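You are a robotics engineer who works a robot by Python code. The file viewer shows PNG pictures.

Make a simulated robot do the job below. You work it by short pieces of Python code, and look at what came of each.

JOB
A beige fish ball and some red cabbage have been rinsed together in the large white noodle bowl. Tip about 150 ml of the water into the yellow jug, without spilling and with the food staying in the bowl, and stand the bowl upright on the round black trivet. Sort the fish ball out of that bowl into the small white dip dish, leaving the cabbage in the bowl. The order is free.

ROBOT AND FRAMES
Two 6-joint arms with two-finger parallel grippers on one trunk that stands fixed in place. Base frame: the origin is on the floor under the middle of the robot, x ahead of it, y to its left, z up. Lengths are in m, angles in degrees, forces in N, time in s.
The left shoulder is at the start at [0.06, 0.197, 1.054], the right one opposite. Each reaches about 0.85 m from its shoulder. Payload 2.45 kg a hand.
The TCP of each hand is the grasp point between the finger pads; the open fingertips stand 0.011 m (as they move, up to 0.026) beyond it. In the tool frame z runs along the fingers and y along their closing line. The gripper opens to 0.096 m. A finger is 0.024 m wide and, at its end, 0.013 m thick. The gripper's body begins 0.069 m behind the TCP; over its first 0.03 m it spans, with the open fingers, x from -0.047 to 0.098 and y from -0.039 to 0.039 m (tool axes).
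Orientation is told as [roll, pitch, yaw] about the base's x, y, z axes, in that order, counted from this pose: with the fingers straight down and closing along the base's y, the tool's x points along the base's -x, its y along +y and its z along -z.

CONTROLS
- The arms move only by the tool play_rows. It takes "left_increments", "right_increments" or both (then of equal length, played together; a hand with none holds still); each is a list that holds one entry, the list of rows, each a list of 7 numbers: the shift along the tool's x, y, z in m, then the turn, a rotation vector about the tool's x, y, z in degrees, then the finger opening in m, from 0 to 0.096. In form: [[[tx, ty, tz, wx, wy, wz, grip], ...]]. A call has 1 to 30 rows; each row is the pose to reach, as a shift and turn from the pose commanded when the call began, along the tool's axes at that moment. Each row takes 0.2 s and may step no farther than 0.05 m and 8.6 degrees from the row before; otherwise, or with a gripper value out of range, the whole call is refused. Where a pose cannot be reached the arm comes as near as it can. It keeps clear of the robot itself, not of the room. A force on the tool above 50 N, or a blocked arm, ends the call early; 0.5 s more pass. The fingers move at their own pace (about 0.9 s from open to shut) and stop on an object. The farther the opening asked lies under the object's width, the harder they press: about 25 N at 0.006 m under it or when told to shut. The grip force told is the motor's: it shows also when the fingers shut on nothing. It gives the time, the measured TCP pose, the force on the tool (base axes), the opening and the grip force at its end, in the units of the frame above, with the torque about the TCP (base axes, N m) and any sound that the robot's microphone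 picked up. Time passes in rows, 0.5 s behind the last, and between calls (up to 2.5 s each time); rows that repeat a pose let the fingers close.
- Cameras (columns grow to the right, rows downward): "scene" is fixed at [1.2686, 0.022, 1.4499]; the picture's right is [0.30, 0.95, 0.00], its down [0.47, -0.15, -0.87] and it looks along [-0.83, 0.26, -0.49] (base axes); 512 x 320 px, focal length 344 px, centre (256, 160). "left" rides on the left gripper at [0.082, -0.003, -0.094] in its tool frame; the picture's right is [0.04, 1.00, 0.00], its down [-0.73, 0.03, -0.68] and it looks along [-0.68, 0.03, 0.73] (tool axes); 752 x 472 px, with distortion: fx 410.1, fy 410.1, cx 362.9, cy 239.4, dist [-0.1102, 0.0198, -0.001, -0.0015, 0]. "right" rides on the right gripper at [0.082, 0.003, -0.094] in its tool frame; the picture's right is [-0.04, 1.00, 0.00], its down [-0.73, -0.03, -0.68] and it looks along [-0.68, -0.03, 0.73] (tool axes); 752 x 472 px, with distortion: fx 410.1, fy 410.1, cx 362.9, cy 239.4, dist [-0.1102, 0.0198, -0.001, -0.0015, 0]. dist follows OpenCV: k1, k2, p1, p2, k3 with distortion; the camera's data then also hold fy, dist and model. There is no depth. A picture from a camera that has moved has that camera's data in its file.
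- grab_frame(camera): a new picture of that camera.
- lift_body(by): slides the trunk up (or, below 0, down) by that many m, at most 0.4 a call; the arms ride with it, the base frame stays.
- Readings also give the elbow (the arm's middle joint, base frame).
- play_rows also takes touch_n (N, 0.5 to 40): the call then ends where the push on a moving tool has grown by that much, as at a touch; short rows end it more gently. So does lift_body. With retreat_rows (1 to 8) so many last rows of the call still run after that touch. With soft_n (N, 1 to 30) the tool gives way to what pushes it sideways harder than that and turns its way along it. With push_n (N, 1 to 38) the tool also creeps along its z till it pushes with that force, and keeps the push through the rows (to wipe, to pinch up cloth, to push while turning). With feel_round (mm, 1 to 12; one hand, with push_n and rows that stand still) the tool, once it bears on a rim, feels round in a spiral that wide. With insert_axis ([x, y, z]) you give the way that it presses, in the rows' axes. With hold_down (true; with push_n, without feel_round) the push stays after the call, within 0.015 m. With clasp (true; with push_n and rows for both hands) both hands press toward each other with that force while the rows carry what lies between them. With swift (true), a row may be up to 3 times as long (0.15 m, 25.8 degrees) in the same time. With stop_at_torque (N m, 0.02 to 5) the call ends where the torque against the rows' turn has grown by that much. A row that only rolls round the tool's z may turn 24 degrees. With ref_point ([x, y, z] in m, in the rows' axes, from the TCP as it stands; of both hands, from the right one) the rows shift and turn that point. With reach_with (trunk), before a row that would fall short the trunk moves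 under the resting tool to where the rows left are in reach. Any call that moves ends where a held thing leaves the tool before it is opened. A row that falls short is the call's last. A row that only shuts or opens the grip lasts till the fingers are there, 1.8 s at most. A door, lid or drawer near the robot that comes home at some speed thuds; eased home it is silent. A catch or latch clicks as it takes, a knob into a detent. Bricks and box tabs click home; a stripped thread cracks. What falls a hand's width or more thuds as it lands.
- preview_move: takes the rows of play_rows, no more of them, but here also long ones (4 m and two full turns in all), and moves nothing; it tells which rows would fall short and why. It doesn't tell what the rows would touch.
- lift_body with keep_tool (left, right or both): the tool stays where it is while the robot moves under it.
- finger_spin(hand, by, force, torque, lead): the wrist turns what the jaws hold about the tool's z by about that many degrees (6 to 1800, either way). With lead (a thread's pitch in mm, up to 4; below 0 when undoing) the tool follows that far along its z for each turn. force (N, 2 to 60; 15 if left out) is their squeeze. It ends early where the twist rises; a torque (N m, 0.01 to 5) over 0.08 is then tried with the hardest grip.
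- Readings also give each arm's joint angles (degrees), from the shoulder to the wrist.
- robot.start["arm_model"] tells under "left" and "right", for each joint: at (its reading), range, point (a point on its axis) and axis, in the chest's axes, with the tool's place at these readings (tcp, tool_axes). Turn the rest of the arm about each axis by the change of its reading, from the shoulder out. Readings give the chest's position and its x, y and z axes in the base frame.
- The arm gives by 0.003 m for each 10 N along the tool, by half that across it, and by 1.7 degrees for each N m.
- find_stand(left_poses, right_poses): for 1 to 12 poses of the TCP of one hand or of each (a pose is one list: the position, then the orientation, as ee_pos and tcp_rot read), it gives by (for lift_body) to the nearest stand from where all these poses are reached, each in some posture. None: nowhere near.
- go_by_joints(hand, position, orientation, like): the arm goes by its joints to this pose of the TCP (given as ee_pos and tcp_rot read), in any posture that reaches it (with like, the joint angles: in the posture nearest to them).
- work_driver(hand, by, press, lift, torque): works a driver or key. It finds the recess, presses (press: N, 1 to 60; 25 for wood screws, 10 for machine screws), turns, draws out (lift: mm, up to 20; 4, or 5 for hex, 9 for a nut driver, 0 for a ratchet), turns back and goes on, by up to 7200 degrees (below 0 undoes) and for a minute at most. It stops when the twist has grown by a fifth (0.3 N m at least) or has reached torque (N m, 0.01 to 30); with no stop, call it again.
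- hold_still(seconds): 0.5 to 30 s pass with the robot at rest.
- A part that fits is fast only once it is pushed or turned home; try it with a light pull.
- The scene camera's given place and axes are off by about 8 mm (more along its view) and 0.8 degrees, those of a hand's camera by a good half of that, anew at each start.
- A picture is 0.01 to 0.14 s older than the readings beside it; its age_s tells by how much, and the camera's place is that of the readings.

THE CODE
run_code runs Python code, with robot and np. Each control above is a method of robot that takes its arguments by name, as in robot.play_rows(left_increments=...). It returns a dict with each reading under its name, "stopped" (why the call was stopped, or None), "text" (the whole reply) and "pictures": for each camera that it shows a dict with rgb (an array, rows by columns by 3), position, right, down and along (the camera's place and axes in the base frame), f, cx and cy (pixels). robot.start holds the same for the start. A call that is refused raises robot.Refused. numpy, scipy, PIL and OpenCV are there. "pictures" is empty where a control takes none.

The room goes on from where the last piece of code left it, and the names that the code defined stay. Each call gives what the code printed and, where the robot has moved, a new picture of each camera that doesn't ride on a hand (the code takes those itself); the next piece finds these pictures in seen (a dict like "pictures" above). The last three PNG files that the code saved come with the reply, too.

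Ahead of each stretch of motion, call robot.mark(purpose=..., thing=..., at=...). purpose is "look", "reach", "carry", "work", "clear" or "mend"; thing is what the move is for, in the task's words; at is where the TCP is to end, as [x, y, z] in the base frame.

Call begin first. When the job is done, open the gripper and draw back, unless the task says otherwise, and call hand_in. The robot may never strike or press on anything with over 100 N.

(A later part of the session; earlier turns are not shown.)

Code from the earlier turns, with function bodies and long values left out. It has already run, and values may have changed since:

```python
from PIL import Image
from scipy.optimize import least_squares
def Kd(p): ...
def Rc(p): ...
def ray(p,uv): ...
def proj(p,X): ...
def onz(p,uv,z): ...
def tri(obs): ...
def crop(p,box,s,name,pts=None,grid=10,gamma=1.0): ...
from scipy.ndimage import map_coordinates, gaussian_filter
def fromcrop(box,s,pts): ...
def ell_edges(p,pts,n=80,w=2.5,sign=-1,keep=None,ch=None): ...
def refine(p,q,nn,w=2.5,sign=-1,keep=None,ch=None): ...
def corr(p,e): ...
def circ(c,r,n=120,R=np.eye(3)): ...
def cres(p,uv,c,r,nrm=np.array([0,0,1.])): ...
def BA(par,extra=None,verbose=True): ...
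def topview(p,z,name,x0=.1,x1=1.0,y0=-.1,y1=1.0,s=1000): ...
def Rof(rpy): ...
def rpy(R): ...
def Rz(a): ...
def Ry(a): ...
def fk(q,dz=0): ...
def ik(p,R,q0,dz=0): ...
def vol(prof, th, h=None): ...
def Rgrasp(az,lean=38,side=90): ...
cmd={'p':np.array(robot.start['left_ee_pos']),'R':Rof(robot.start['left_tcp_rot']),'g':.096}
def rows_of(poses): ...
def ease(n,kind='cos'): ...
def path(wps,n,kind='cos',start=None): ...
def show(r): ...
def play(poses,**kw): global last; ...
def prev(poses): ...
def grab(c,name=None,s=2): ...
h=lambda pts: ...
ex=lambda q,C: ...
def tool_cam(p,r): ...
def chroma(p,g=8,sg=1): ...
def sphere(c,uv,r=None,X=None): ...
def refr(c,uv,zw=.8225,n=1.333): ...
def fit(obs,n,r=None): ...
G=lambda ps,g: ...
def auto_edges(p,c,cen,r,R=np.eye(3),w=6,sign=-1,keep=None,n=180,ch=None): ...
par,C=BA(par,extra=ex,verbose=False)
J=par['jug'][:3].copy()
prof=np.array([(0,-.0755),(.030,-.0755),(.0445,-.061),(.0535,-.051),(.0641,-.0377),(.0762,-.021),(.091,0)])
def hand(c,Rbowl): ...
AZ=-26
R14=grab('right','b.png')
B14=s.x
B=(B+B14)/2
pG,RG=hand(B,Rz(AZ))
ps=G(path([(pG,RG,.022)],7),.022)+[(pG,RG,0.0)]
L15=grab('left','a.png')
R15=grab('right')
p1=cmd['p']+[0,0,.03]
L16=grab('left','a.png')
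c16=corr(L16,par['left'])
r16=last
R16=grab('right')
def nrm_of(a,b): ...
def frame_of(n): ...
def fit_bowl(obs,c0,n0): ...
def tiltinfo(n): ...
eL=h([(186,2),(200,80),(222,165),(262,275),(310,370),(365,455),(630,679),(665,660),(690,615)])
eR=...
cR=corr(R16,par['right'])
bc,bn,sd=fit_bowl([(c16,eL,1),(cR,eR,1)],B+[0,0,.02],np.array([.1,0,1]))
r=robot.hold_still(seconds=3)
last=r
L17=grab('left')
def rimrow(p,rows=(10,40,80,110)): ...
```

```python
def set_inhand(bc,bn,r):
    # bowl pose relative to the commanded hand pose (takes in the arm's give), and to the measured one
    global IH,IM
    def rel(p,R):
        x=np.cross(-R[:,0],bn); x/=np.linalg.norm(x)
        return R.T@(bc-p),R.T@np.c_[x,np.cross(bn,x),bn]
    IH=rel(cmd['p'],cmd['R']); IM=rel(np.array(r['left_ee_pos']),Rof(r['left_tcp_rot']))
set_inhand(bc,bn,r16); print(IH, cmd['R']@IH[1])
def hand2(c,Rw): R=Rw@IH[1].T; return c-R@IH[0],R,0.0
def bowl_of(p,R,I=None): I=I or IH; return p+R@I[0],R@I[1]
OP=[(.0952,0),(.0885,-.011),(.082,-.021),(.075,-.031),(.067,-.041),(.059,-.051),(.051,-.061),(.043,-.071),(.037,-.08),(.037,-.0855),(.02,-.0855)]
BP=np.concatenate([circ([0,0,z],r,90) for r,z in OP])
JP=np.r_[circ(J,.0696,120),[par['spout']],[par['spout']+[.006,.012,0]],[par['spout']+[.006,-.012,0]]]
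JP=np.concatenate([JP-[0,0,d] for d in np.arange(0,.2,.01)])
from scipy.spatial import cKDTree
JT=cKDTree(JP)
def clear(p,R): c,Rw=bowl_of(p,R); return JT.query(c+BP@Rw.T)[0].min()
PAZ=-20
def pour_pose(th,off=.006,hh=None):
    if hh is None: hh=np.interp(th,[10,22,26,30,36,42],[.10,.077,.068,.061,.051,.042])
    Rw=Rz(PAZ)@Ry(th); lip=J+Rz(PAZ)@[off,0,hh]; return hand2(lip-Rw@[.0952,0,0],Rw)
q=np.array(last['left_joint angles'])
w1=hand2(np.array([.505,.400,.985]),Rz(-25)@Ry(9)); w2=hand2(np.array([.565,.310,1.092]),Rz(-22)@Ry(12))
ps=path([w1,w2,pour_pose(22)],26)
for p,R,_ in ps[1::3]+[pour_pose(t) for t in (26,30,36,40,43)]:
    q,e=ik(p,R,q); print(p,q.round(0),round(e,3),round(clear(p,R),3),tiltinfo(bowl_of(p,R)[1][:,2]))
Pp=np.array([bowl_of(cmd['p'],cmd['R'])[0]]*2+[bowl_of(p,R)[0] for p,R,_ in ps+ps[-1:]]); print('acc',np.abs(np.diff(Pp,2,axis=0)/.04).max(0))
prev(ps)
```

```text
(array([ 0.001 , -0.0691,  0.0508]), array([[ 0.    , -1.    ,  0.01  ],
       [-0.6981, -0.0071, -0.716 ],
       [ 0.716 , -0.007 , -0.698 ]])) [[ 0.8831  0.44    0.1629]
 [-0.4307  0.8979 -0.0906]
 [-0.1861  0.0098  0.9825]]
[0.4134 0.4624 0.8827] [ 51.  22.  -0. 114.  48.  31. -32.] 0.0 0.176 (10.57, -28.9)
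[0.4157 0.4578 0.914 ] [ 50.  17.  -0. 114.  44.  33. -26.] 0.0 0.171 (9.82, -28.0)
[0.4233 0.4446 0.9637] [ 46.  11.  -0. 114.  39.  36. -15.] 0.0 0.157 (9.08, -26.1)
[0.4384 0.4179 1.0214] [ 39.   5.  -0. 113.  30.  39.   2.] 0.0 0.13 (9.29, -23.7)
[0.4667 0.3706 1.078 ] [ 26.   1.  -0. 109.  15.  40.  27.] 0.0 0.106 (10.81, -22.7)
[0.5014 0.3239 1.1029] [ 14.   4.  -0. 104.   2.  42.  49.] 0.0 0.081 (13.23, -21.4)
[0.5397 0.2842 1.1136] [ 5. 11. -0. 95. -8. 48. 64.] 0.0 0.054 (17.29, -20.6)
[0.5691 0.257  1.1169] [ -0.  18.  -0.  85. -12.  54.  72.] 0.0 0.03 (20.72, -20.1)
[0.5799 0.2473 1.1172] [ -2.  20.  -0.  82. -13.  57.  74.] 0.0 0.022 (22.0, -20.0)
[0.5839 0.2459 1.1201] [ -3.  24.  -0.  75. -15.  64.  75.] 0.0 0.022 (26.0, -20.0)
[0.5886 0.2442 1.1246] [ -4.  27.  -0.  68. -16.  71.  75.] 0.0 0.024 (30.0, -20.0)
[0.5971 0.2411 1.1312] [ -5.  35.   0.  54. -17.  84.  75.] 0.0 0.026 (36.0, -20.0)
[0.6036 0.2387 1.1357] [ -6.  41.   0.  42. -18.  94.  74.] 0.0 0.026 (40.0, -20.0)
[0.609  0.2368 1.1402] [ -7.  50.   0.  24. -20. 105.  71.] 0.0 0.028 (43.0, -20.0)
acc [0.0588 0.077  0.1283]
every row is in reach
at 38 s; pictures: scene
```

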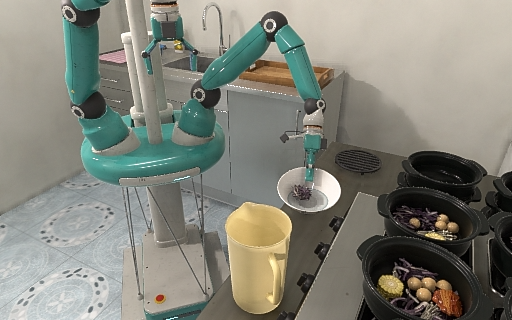

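```python
w1=hand2(np.array([.505,.400,.985]),Rz(-25)@Ry(9)); w2=hand2(np.array([.565,.310,1.092]),Rz(-22)@Ry(10))
ps=G(path([w1,w2,pour_pose(18)],25),0.0); print(min(clear(p,R) for p,R,_ in ps))
robot.mark(purpose='carry',thing='large white noodle bowl',at=[float(x) for x in ps[-1][0]])
play(ps)
def look():
    global Lx,Rx,Sx,cL,cR,cS
    Lx=grab('left','a.png'); Rx=grab('right'); Sx=grab('scene')
    cL,cR,cS=corr(Lx,par['left']),corr(Rx,par['right']),corr(Sx,par['scene'])
    crop(Rx,(390,200,670,440),4,'b.png',grid=20); crop(Sx,(200,120,330,260),7,'c.png')
look()
```

```text
0.02224714931488096
t 44.3 stop None | [0.579, 0.2467, 1.1127] [-27.7, 0.7, 70.5] F [0.0, 0.3, -7.5] M [0.18, 0.51, 0.01] open 0.0122 24.7 q [-0.9, 17.7, 0.0, 86.8, -11.6, 50.1, 72.4]
  > left joints allow a turn about the tool's z of: [240.0, -100.0]
  err [ 0.0022 -0.0018 -0.    ] [-0.14  0.08  0.32]
at 45 s; pictures: scene, a.png, b.png, c.png
```

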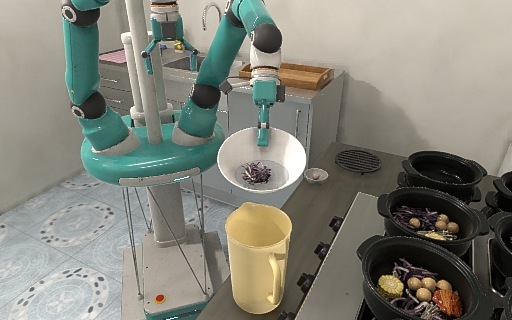

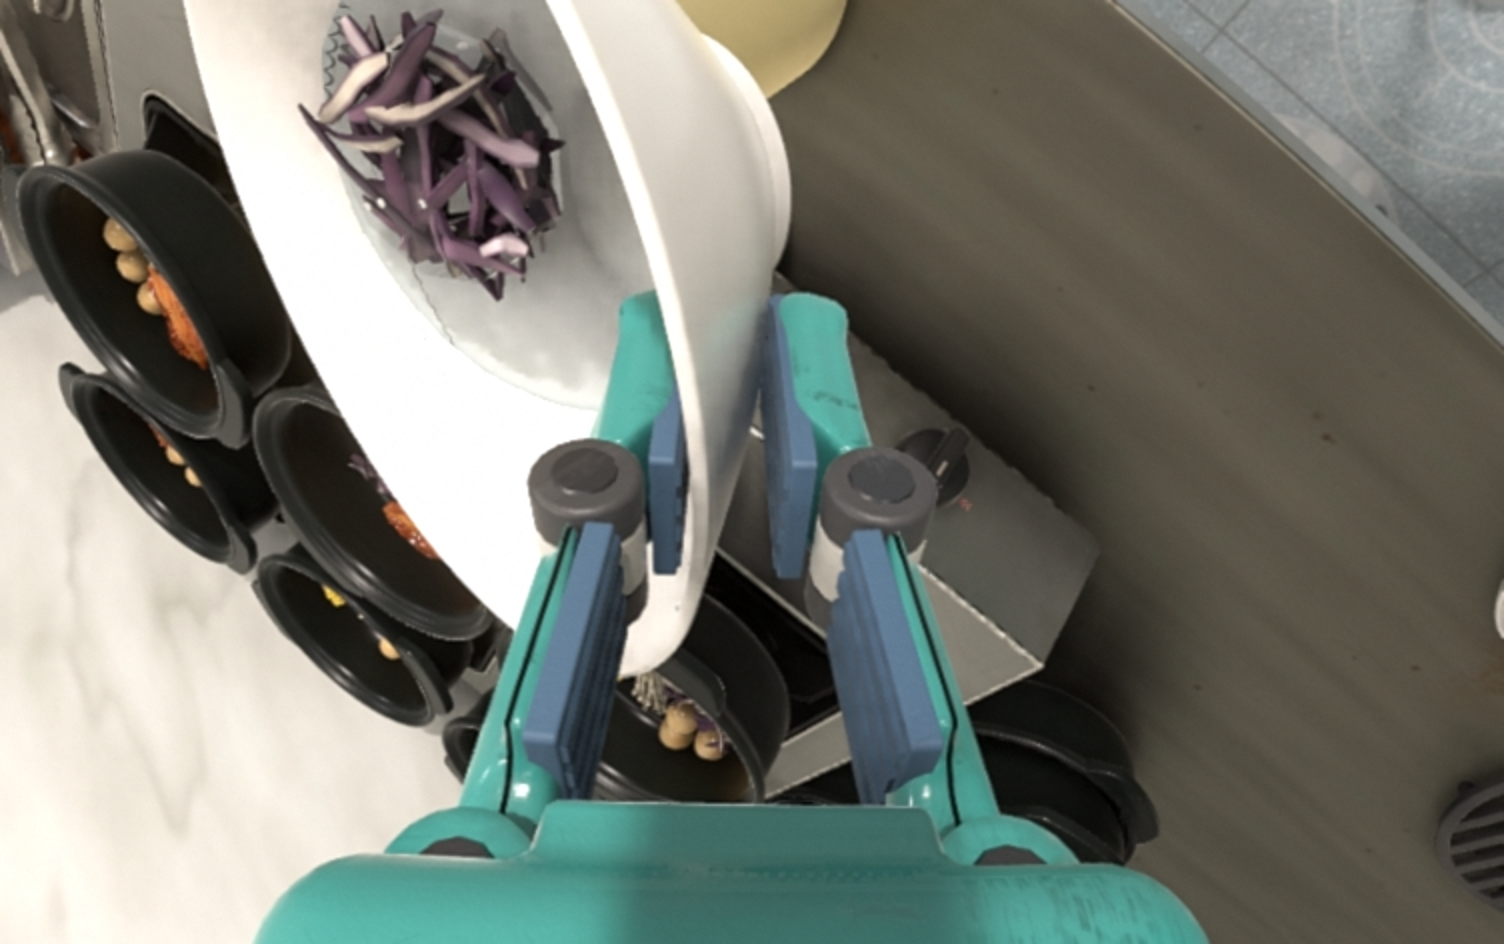

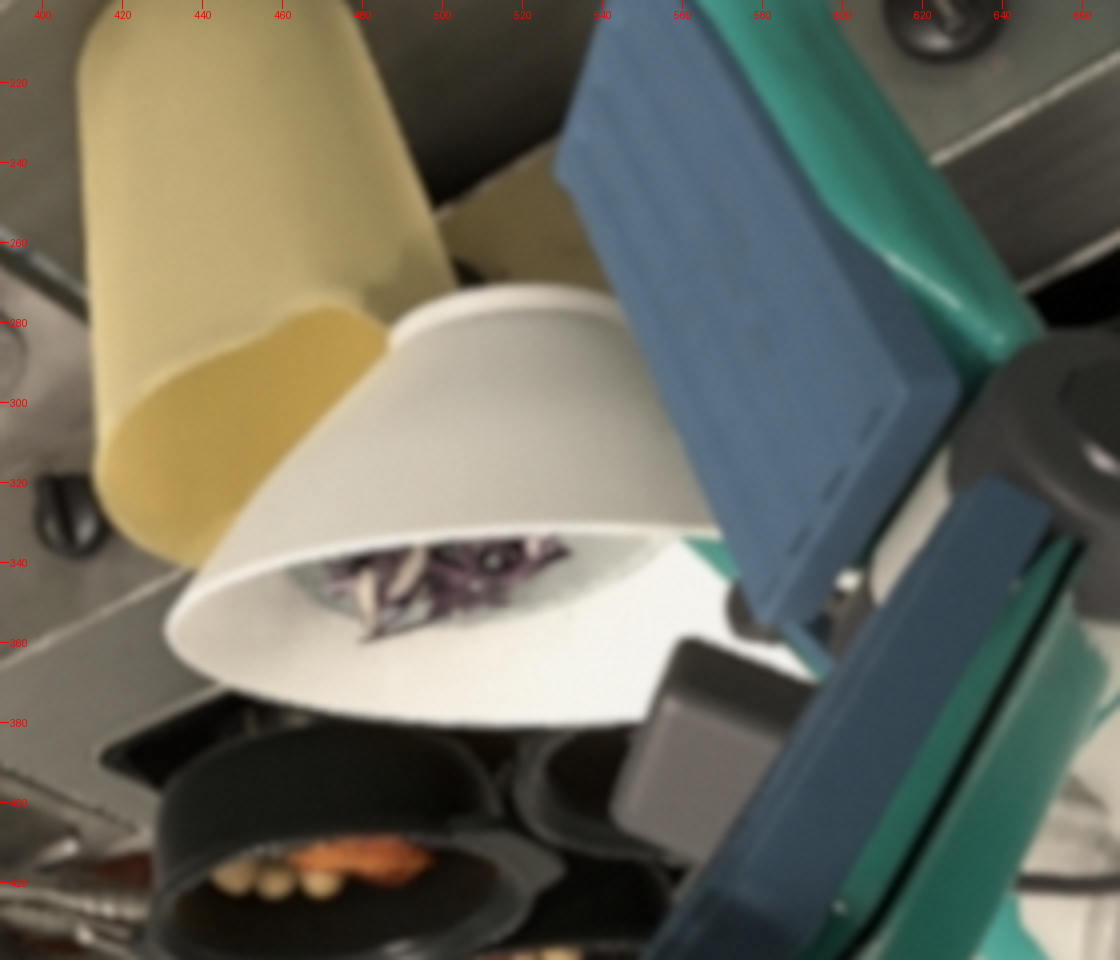

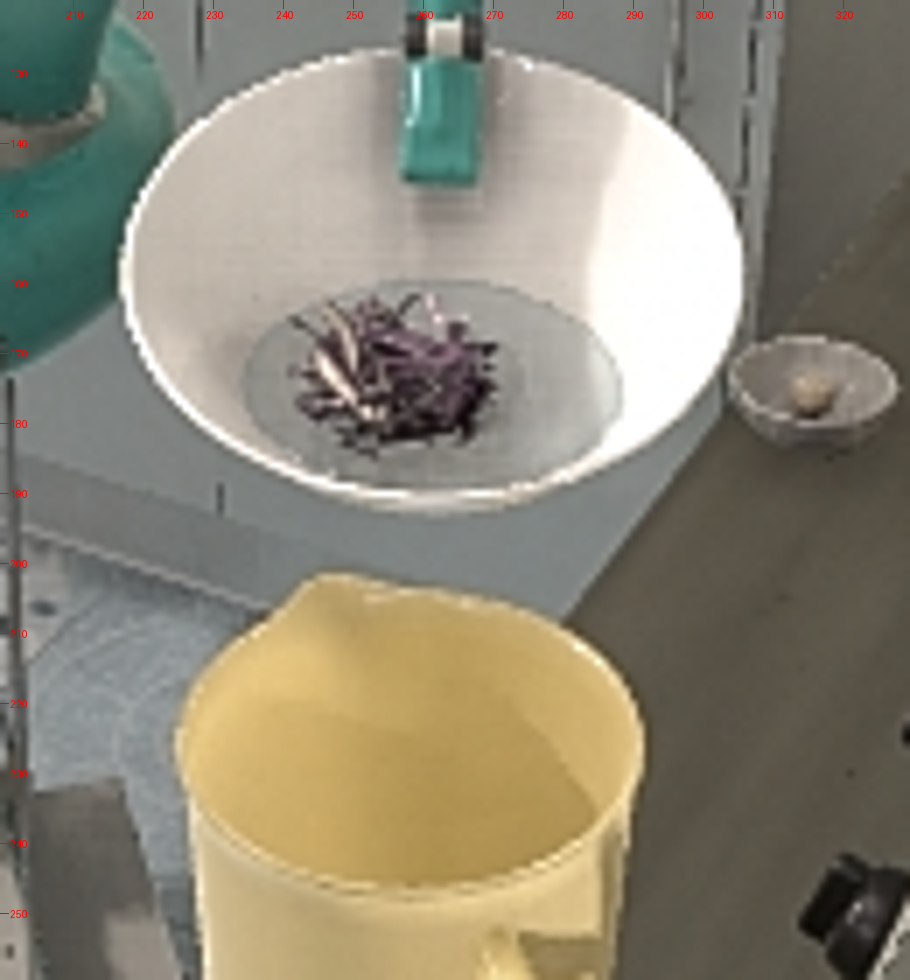

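```python
def bowl_now(verbose=True):
    c,Rw=bowl_of(np.array(last['left_ee_pos']),Rof(last['left_tcp_rot']),IM)
    eS=auto_edges(Sx,cS,c,.0952,Rw,w=2.5,keep=lambda a:not(248<a[0]<280) and not(a[0]>298 and a[1]>162),n=100)
    eR=auto_edges(Rx,cR,c,.0952,Rw,w=4,keep=lambda a:a[0]<535 and a[1]>proj(cR,c)[0][1]+5,n=140)
    eL=auto_edges(Lx,cL,c,.0952,Rw,w=7,keep=lambda a:a[0]<250,n=140)
    b,n,sd=fit_bowl([(cS,eS,1),(cR,eR,.7),(cL,eL,.4)],c,Rw[:,2])
    d=np.array([0,0,-1.]); d-=n*(d@n); d/=np.linalg.norm(d)
    if verbose: print('pred',c,tiltinfo(Rw[:,2]),'fit',b,tiltinfo(n),round(sd,2),'lip-J',b+.0952*d-J)
    return b,n
def volplane(b,n,zw):
    z=np.linspace(prof[1,1],0,600); r=np.interp(z,prof[1:,1],prof[1:,0]); s=np.hypot(n[0],n[1])+1e-6
    x0=(b[2]+z*n[2]-zw)/s; c=np.clip(x0/r,-1,1)
    return np.trapezoid(r*r*(np.arccos(c)-c*np.sqrt(1-c*c)),z)*1e6
def wall_hit(c,uv,b,n):
    out=[]
    for v in ray(c,uv):
        t=np.linalg.norm(b-c['position'])+np.linspace(-.12,.15,2700); X=c['position']+t[:,None]*v
        z=(X-b)@n; r=np.linalg.norm(X-b-z[:,None]*n,axis=1)
        ins=(z<0)&(z>prof[1,1])&(r<np.interp(z,prof[1:,1],prof[1:,0]))
        out.append(X[np.where(ins)[0][-1]] if ins.any() else np.full(3,np.nan))
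    return np.array(out)
b,n=bowl_now()
zs=wall_hit(cS,fromcrop((200,120),7,[(244,385),(262,340),(310,303),(430,278),(520,291),(590,333),(622,390),(600,440),(265,435)]),b,n)[:,2]; print(zs,volplane(b,n,np.nanmedian(zs)))
r=robot.hold_still(seconds=4); last=r; show(r); print(r['left_mean force'],r['right_mean force'])
```

```text
pred [0.6575 0.2174 1.1022] (17.53, -20.6) fit [0.6578 0.2201 1.1018] (17.79, -19.2) 0.22 lip-J [0.0078 0.0006 0.087 ]
[1.0566 1.0573 1.0583 1.059  1.0591 1.0577 1.0585 1.0595 1.0552] 217.2403569121372
t 52.0 stop None | [0.579, 0.2466, 1.1127] [-27.7, 0.7, 70.5] F [0.4, 0.2, -7.8] M [0.17, 0.51, -0.02] open 0.0122 24.8 q [-0.9, 17.7, 0.0, 86.8, -11.6, 50.1, 72.4]
[-0.09, -0.05, -7.24] [0.12, -0.05, -0.01]
at 52 s; pictures: scene
```

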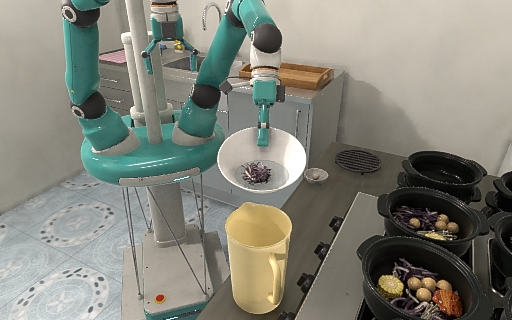

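```python
TH=18
def tilt_to(th,n,off=.003,still=0,kind='cos'):
    global TH
    o0=globals().get('OFF',.006); s=ease(n,kind)
    ps=[pour_pose(TH+(th-TH)*t,o0+(off-o0)*t) for t in s]; ps+=ps[-1:]*still
    r=play(ps); TH=th; globals()['OFF']=off; print('mean',r.get('left_mean force')); return r
robot.mark(purpose='work',thing='water into the yellow jug',at=[float(x) for x in pour_pose(38)[0]])
tilt_to(32,14)
look(); b,n=bowl_now()
```

```text
t 55.3 stop None | [0.589, 0.2433, 1.126] [-13.8, 0.8, 70.4] F [-0.7, 0.3, -7.2] M [0.18, 0.44, -0.04] open 0.0122 25.2 q [-4.4, 29.1, 0.0, 64.0, -15.7, 75.3, 75.2]
  > left joints allow a turn about the tool's z of: [240.0, -90.0]
  err [ 0.0005 -0.0009 -0.0009] [-0.32  0.04  0.1 ]
mean None
pred [0.6627 0.2152 1.0957] (31.42, -20.2) fit [0.6641 0.218  1.0968] (31.29, -19.7) 0.39 lip-J [0.0051 0.0008 0.0616]
at 56 s; pictures: scene, a.png, b.png, c.png
```

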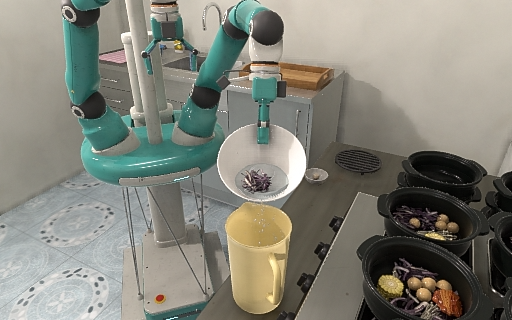

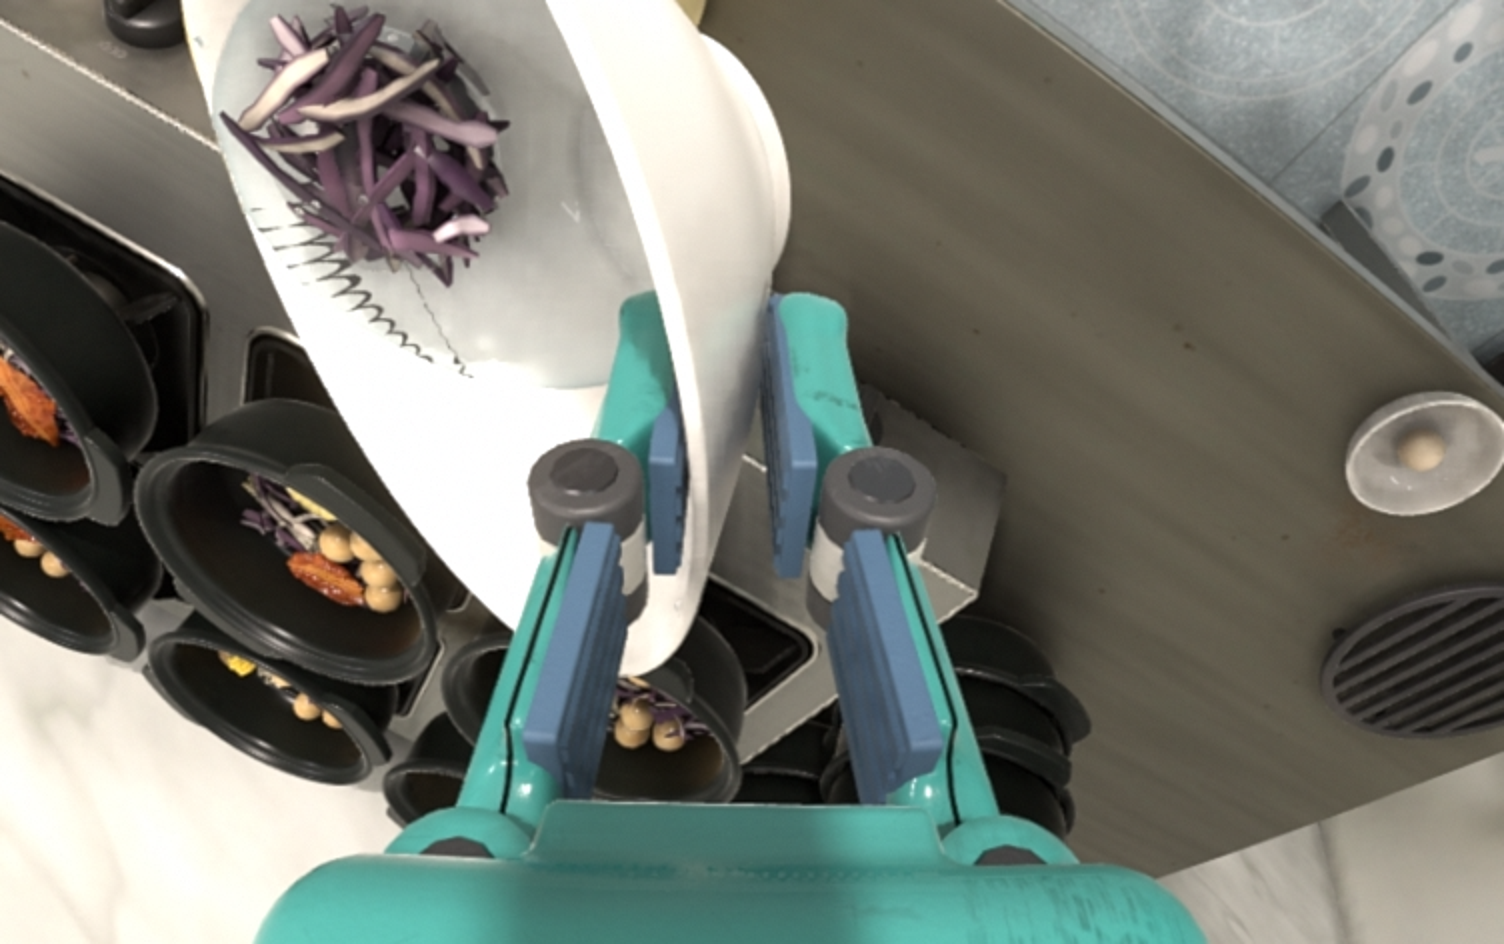

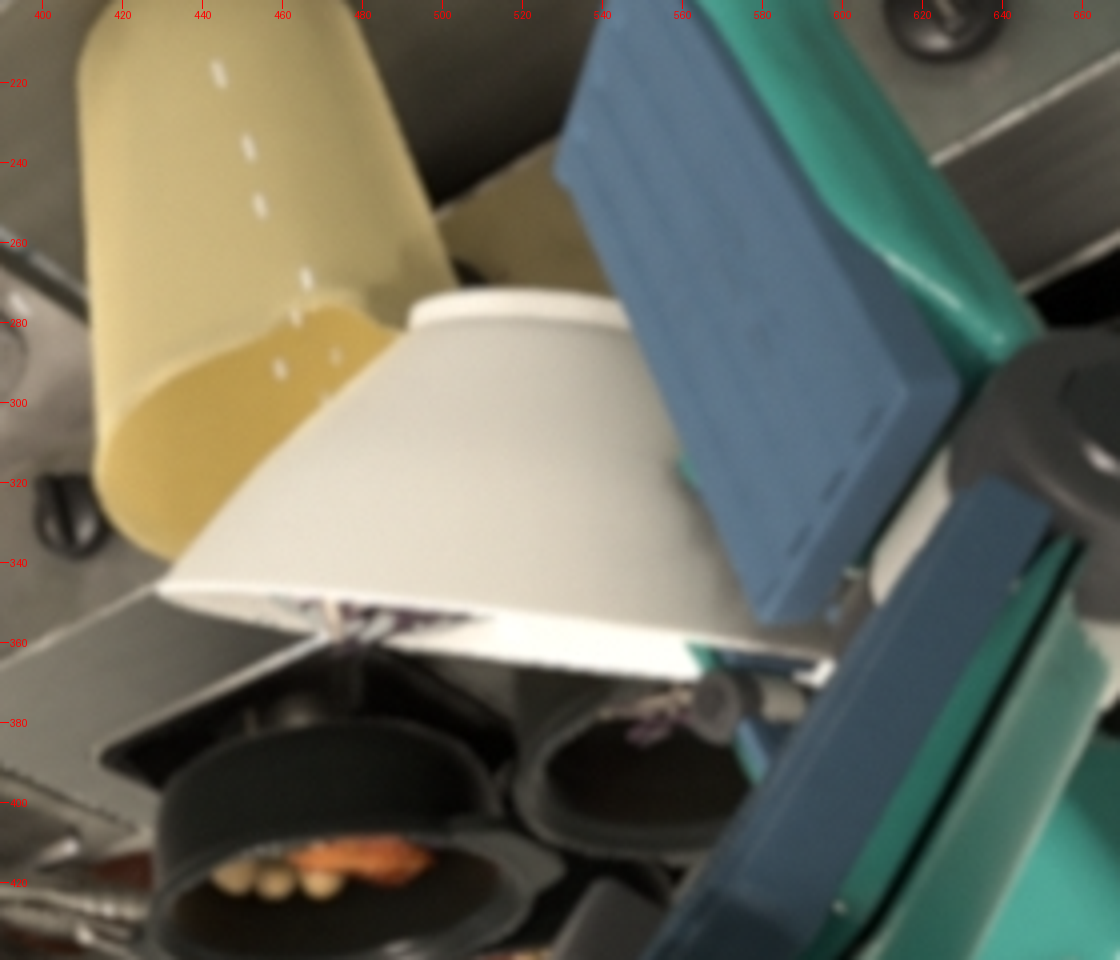

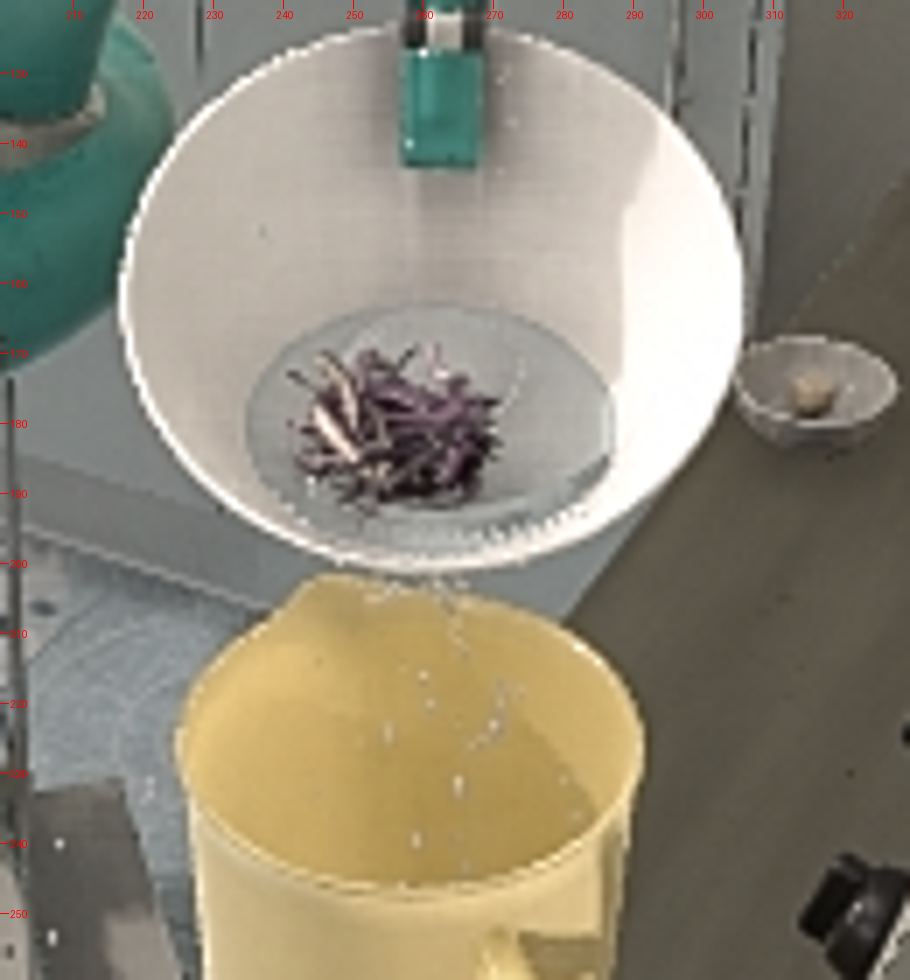

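```python
Ra,Sa,La=Rx,Sx,Lx
ua=Rz(PAZ)@[1,0,0]; va=Rz(PAZ)@[0,1,0]
def onplane(c,uv):
    v=ray(c,uv); t=((J-c['position'])@va)/(v@va); X=c['position']+v*t[:,None]-J; return np.c_[X@ua,X[:,2]]
print(onplane(cR,fromcrop((390,200),4,[(218,73),(248,147),(260,205),(306,278),(296,317),(280,369),(336,355),(325,402)])))
c,Rw=b,np.c_[np.cross(va,n),va,n]
foot=c+Rw@[.037,0,-.0855]; print('foot',(foot-J)@ua,(foot-J)[2],proj(cS,foot),proj(cR,foot))
print('rim near',proj(cS,J-.0696*ua),proj(cR,J-.0696*ua))
def diffim(a,b,box,s,name,k=4):
    A=a['rgb'].astype(float);Bq=b['rgb'].astype(float); Bq*=np.median(A.reshape(-1,3),0)/np.median(Bq.reshape(-1,3),0)
    crop({'rgb':np.clip(128+k*(A-Bq),0,255).astype(np.uint8)},box,s,name,grid=20)
crop(Sa,(180,180,330,320),7,'a.png'); crop(seen['scene'],(180,180,330,320),7,'b.png'); crop(Ra,(330,100,600,370),4,'c.png',grid=20)
```

```text
[[ 0.003  -0.2097]
 [-0.0064 -0.1526]
 [-0.0058 -0.1201]
 [-0.0235 -0.0658]
 [-0.0125 -0.0566]
 [ 0.0036 -0.0456]
 [-0.0298 -0.0249]
 [-0.018  -0.0139]]
foot -0.08965827306265112 0.018766038138598784 [[260.7038 191.8525]] [[506.3096 285.0335]]
rim near [[259.4894 203.7294]] [[492.7605 283.4655]]
at 56 s; pictures: a.png, b.png, c.png
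```

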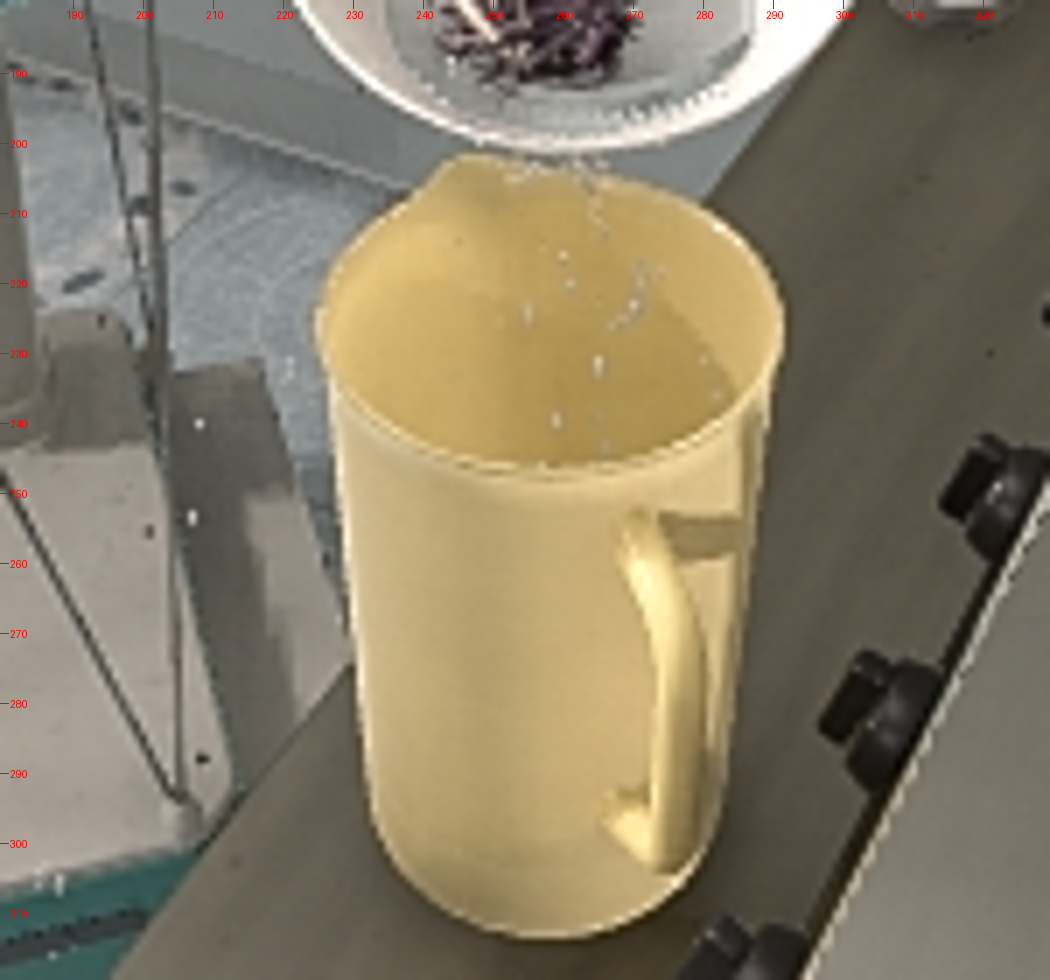

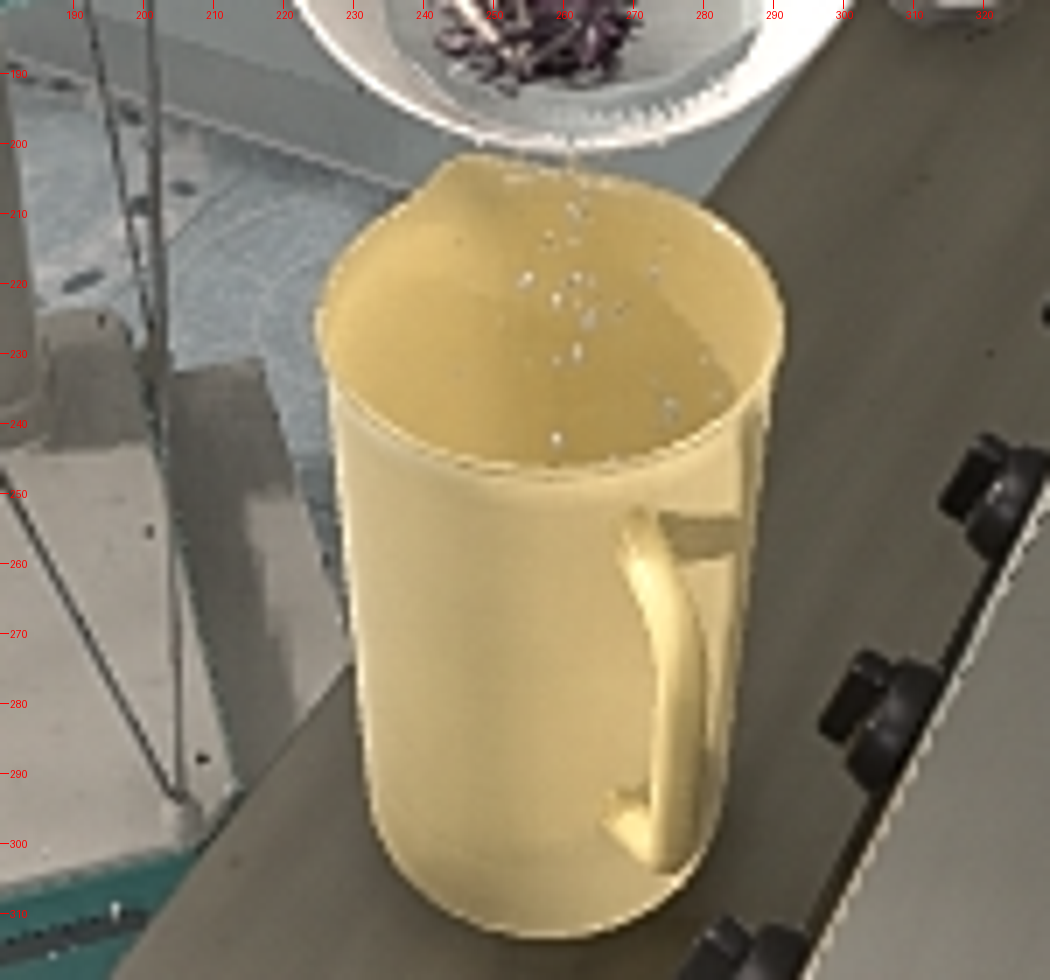

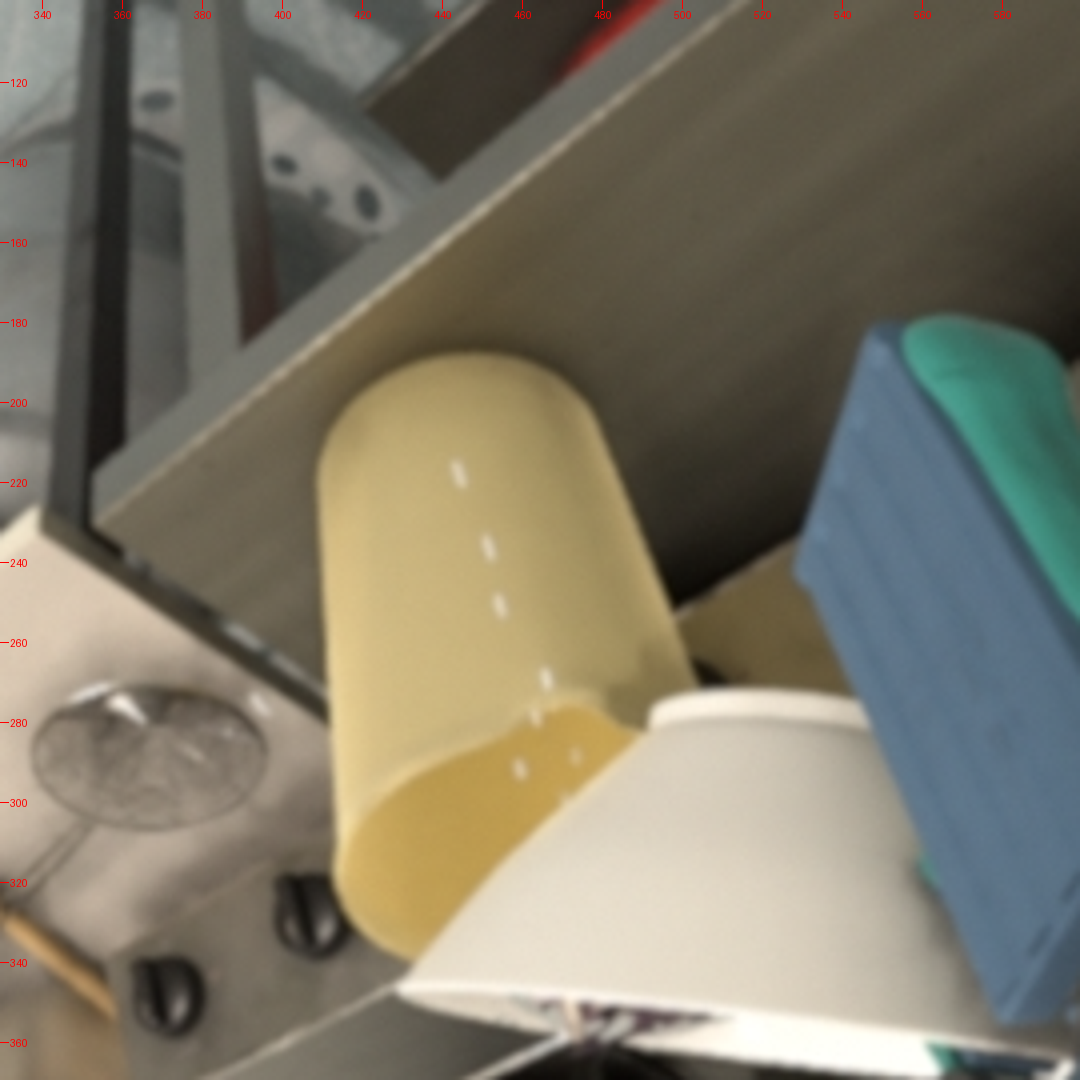

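```python
Rb1=grab('right'); Sb1=grab('scene')
crop(Sb1,(180,120,330,320),5,'a.png'); crop(Rb1,(330,100,600,370),4,'b.png',grid=20); diffim(Rb1,Ra,(330,100,600,370),4,'c.png',k=5)
```

```text
at 59 s; pictures: a.png, b.png, c.png
```

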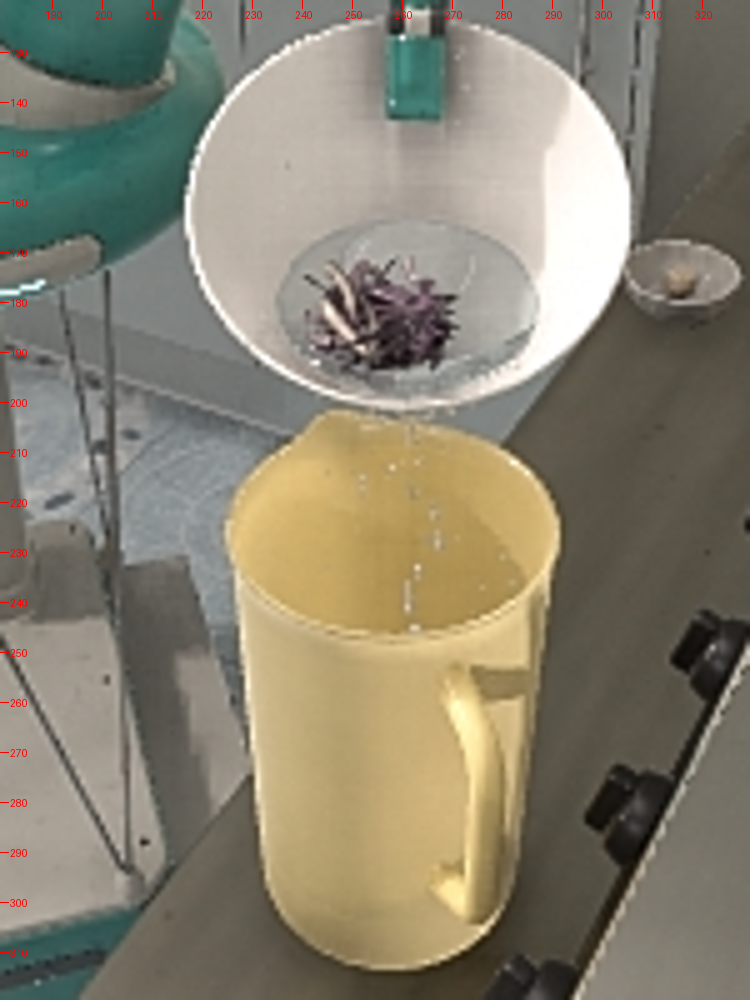

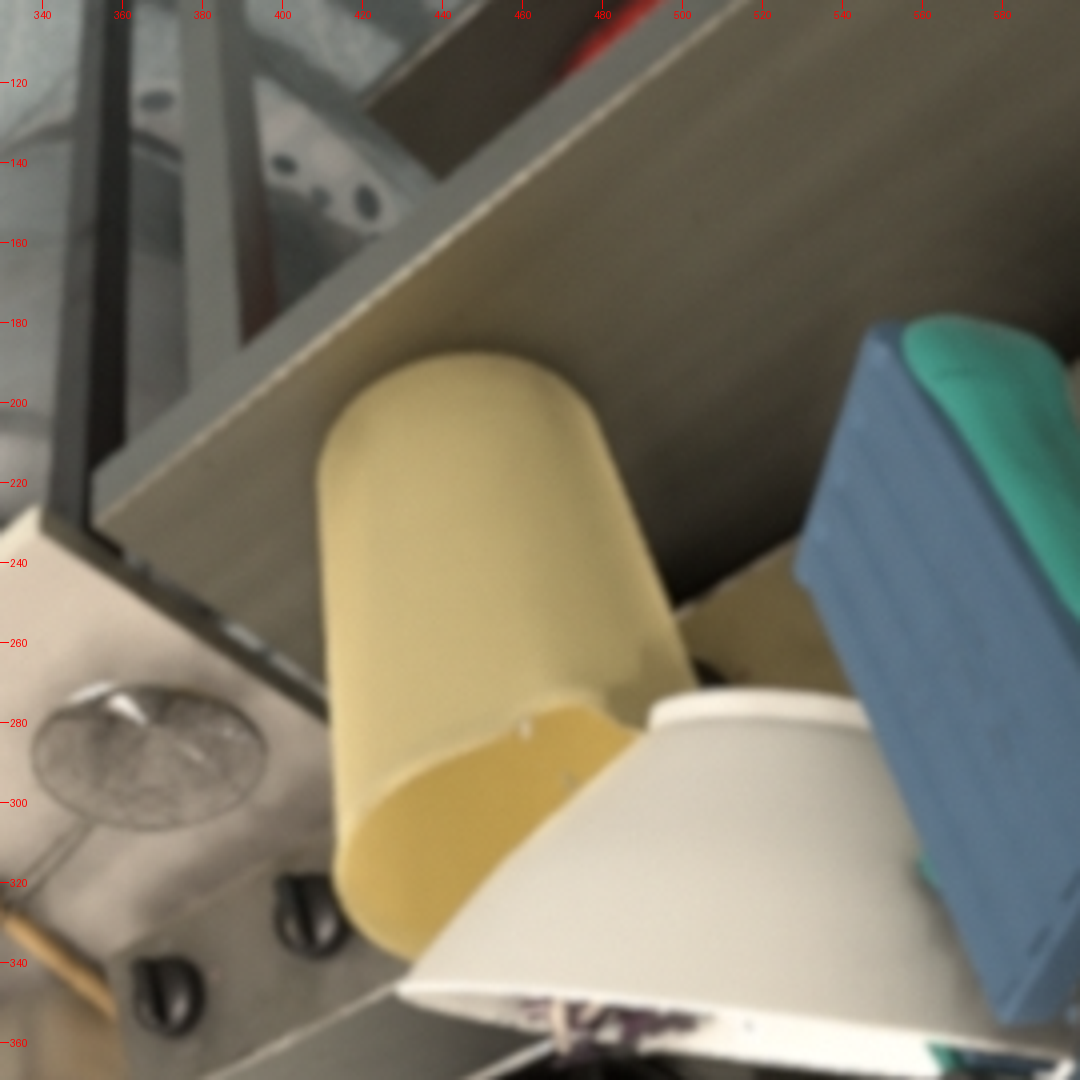

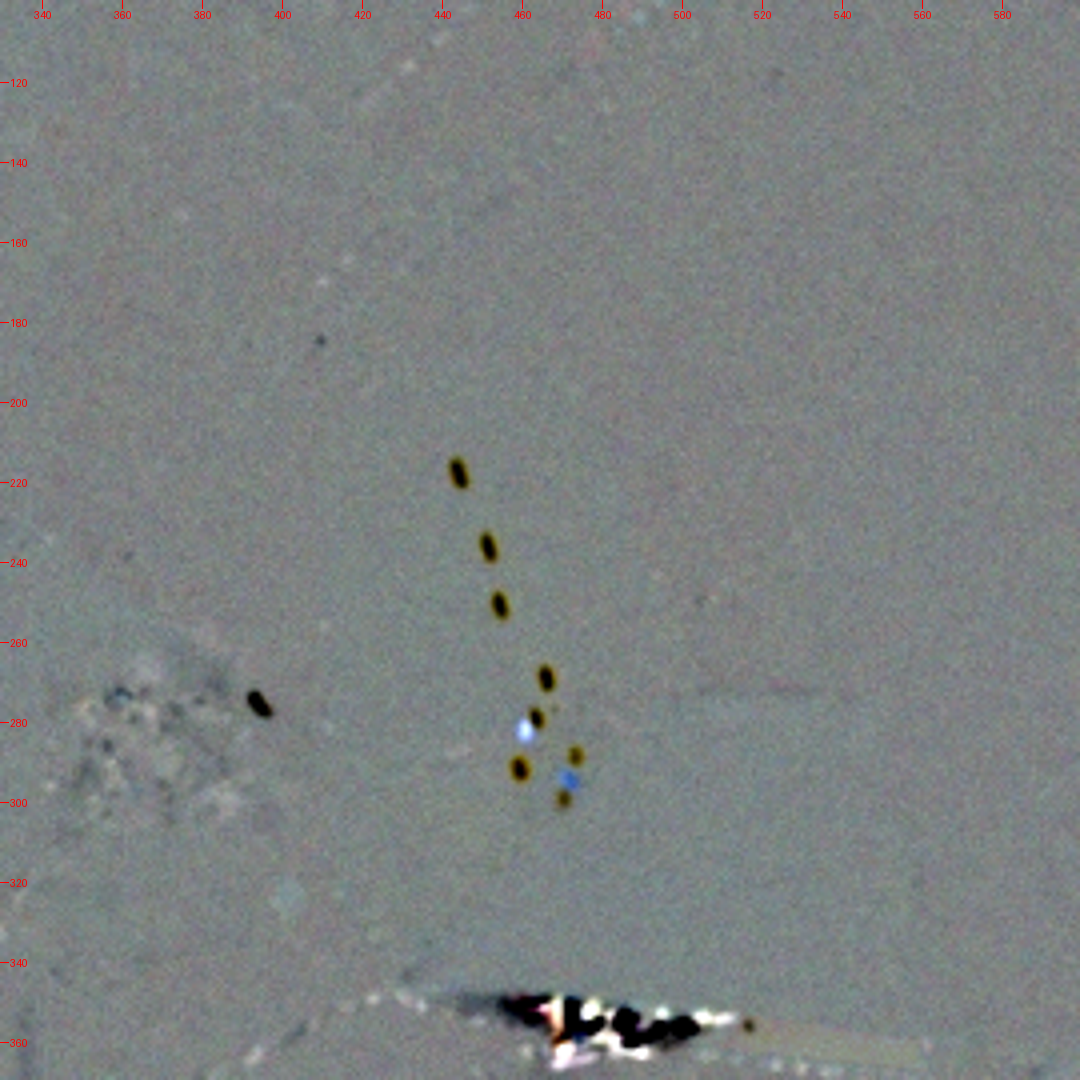

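```python
def shore(b,n,zw,N=120):
    Rw=frame_of(n); out=[]
    zz=np.linspace(prof[1,1],0,200); rr=np.interp(zz,prof[1:,1],prof[1:,0])
    for t in np.linspace(0,2*np.pi,N,endpoint=False):
        X=b+np.c_[rr*np.cos(t),rr*np.sin(t),zz]@Rw.T
        if X[0,2]<zw<X[-1,2]: out.append([np.interp(zw,X[:,2],X[:,k]) for k in range(3)])
    return np.array(out)
def level(p,c,b,n):
    a=p['rgb'].astype(float); g=a[...,0]*1.5-a[...,2]*.5; zl=b[2]-.091*np.hypot(n[0],n[1])
    zs=zl+np.arange(-.022,.014,.0005); sc=[]; d=np.r_[n[:2],0]/np.hypot(n[0],n[1])
    for z in zs:
        v=[]
        for dz in (-.0008,.0008):
            X=shore(b,n,z+dz)
            if len(X): X=X[((X-b)@d)<.02]
            if len(X)<5: v.append(np.nan); continue
            uv=proj(c,X); v.append(map_coordinates(g,[uv[:,1],uv[:,0]],order=1).mean())
        sc.append(v[1]-v[0])
    sc=np.nan_to_num(np.array(sc)); i=sc.argmax(); m=(abs(zs-zs[i])<.002)&(sc>.6*sc[i]); z=(zs[m]*(sc[m]-.6*sc[i])).sum()/(sc[m]-.6*sc[i]).sum()
    return round((z-zl)*1000,1),round(volplane(b,n,z)),round(sc[i])
for p in [Sa,seen['scene'],Sb1]: print(level(p,cS,b,n))
for th in [32,35,38,41,43]:
    print(th,[(hh,round(clear(*pour_pose(th,.001,hh)[:2]),3)) for hh in (.025,.03,.035,.04,.045,.05)])
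diffim(Rb1,R14,(330,60,600,330),4,'c.png',k=5)
```

```text
(np.float64(1.7), 205, 16)
(np.float64(1.8), 207, 15)
(np.float64(0.9), 194, 16)
32 [(0.025, np.float64(0.003)), (0.03, np.float64(0.002)), (0.035, np.float64(0.007)), (0.04, np.float64(0.012)), (0.045, np.float64(0.017)), (0.05, np.float64(0.021))]
35 [(0.025, np.float64(0.001)), (0.03, np.float64(0.006)), (0.035, np.float64(0.01)), (0.04, np.float64(0.015)), (0.045, np.float64(0.02)), (0.05, np.float64(0.025))]
38 [(0.025, np.float64(0.005)), (0.03, np.float64(0.009)), (0.035, np.float64(0.014)), (0.04, np.float64(0.019)), (0.045, np.float64(0.024)), (0.05, np.float64(0.029))]
41 [(0.025, np.float64(0.009)), (0.03, np.float64(0.013)), (0.035, np.float64(0.018)), (0.04, np.float64(0.023)), (0.045, np.float64(0.028)), (0.05, np.float64(0.033))]
43 [(0.025, np.float64(0.011)), (0.03, np.float64(0.016)), (0.035, np.float64(0.021)), (0.04, np.float64(0.026)), (0.045, np.float64(0.031)), (0.05, np.float64(0.036))]
at 59 s; pictures: c.png
```

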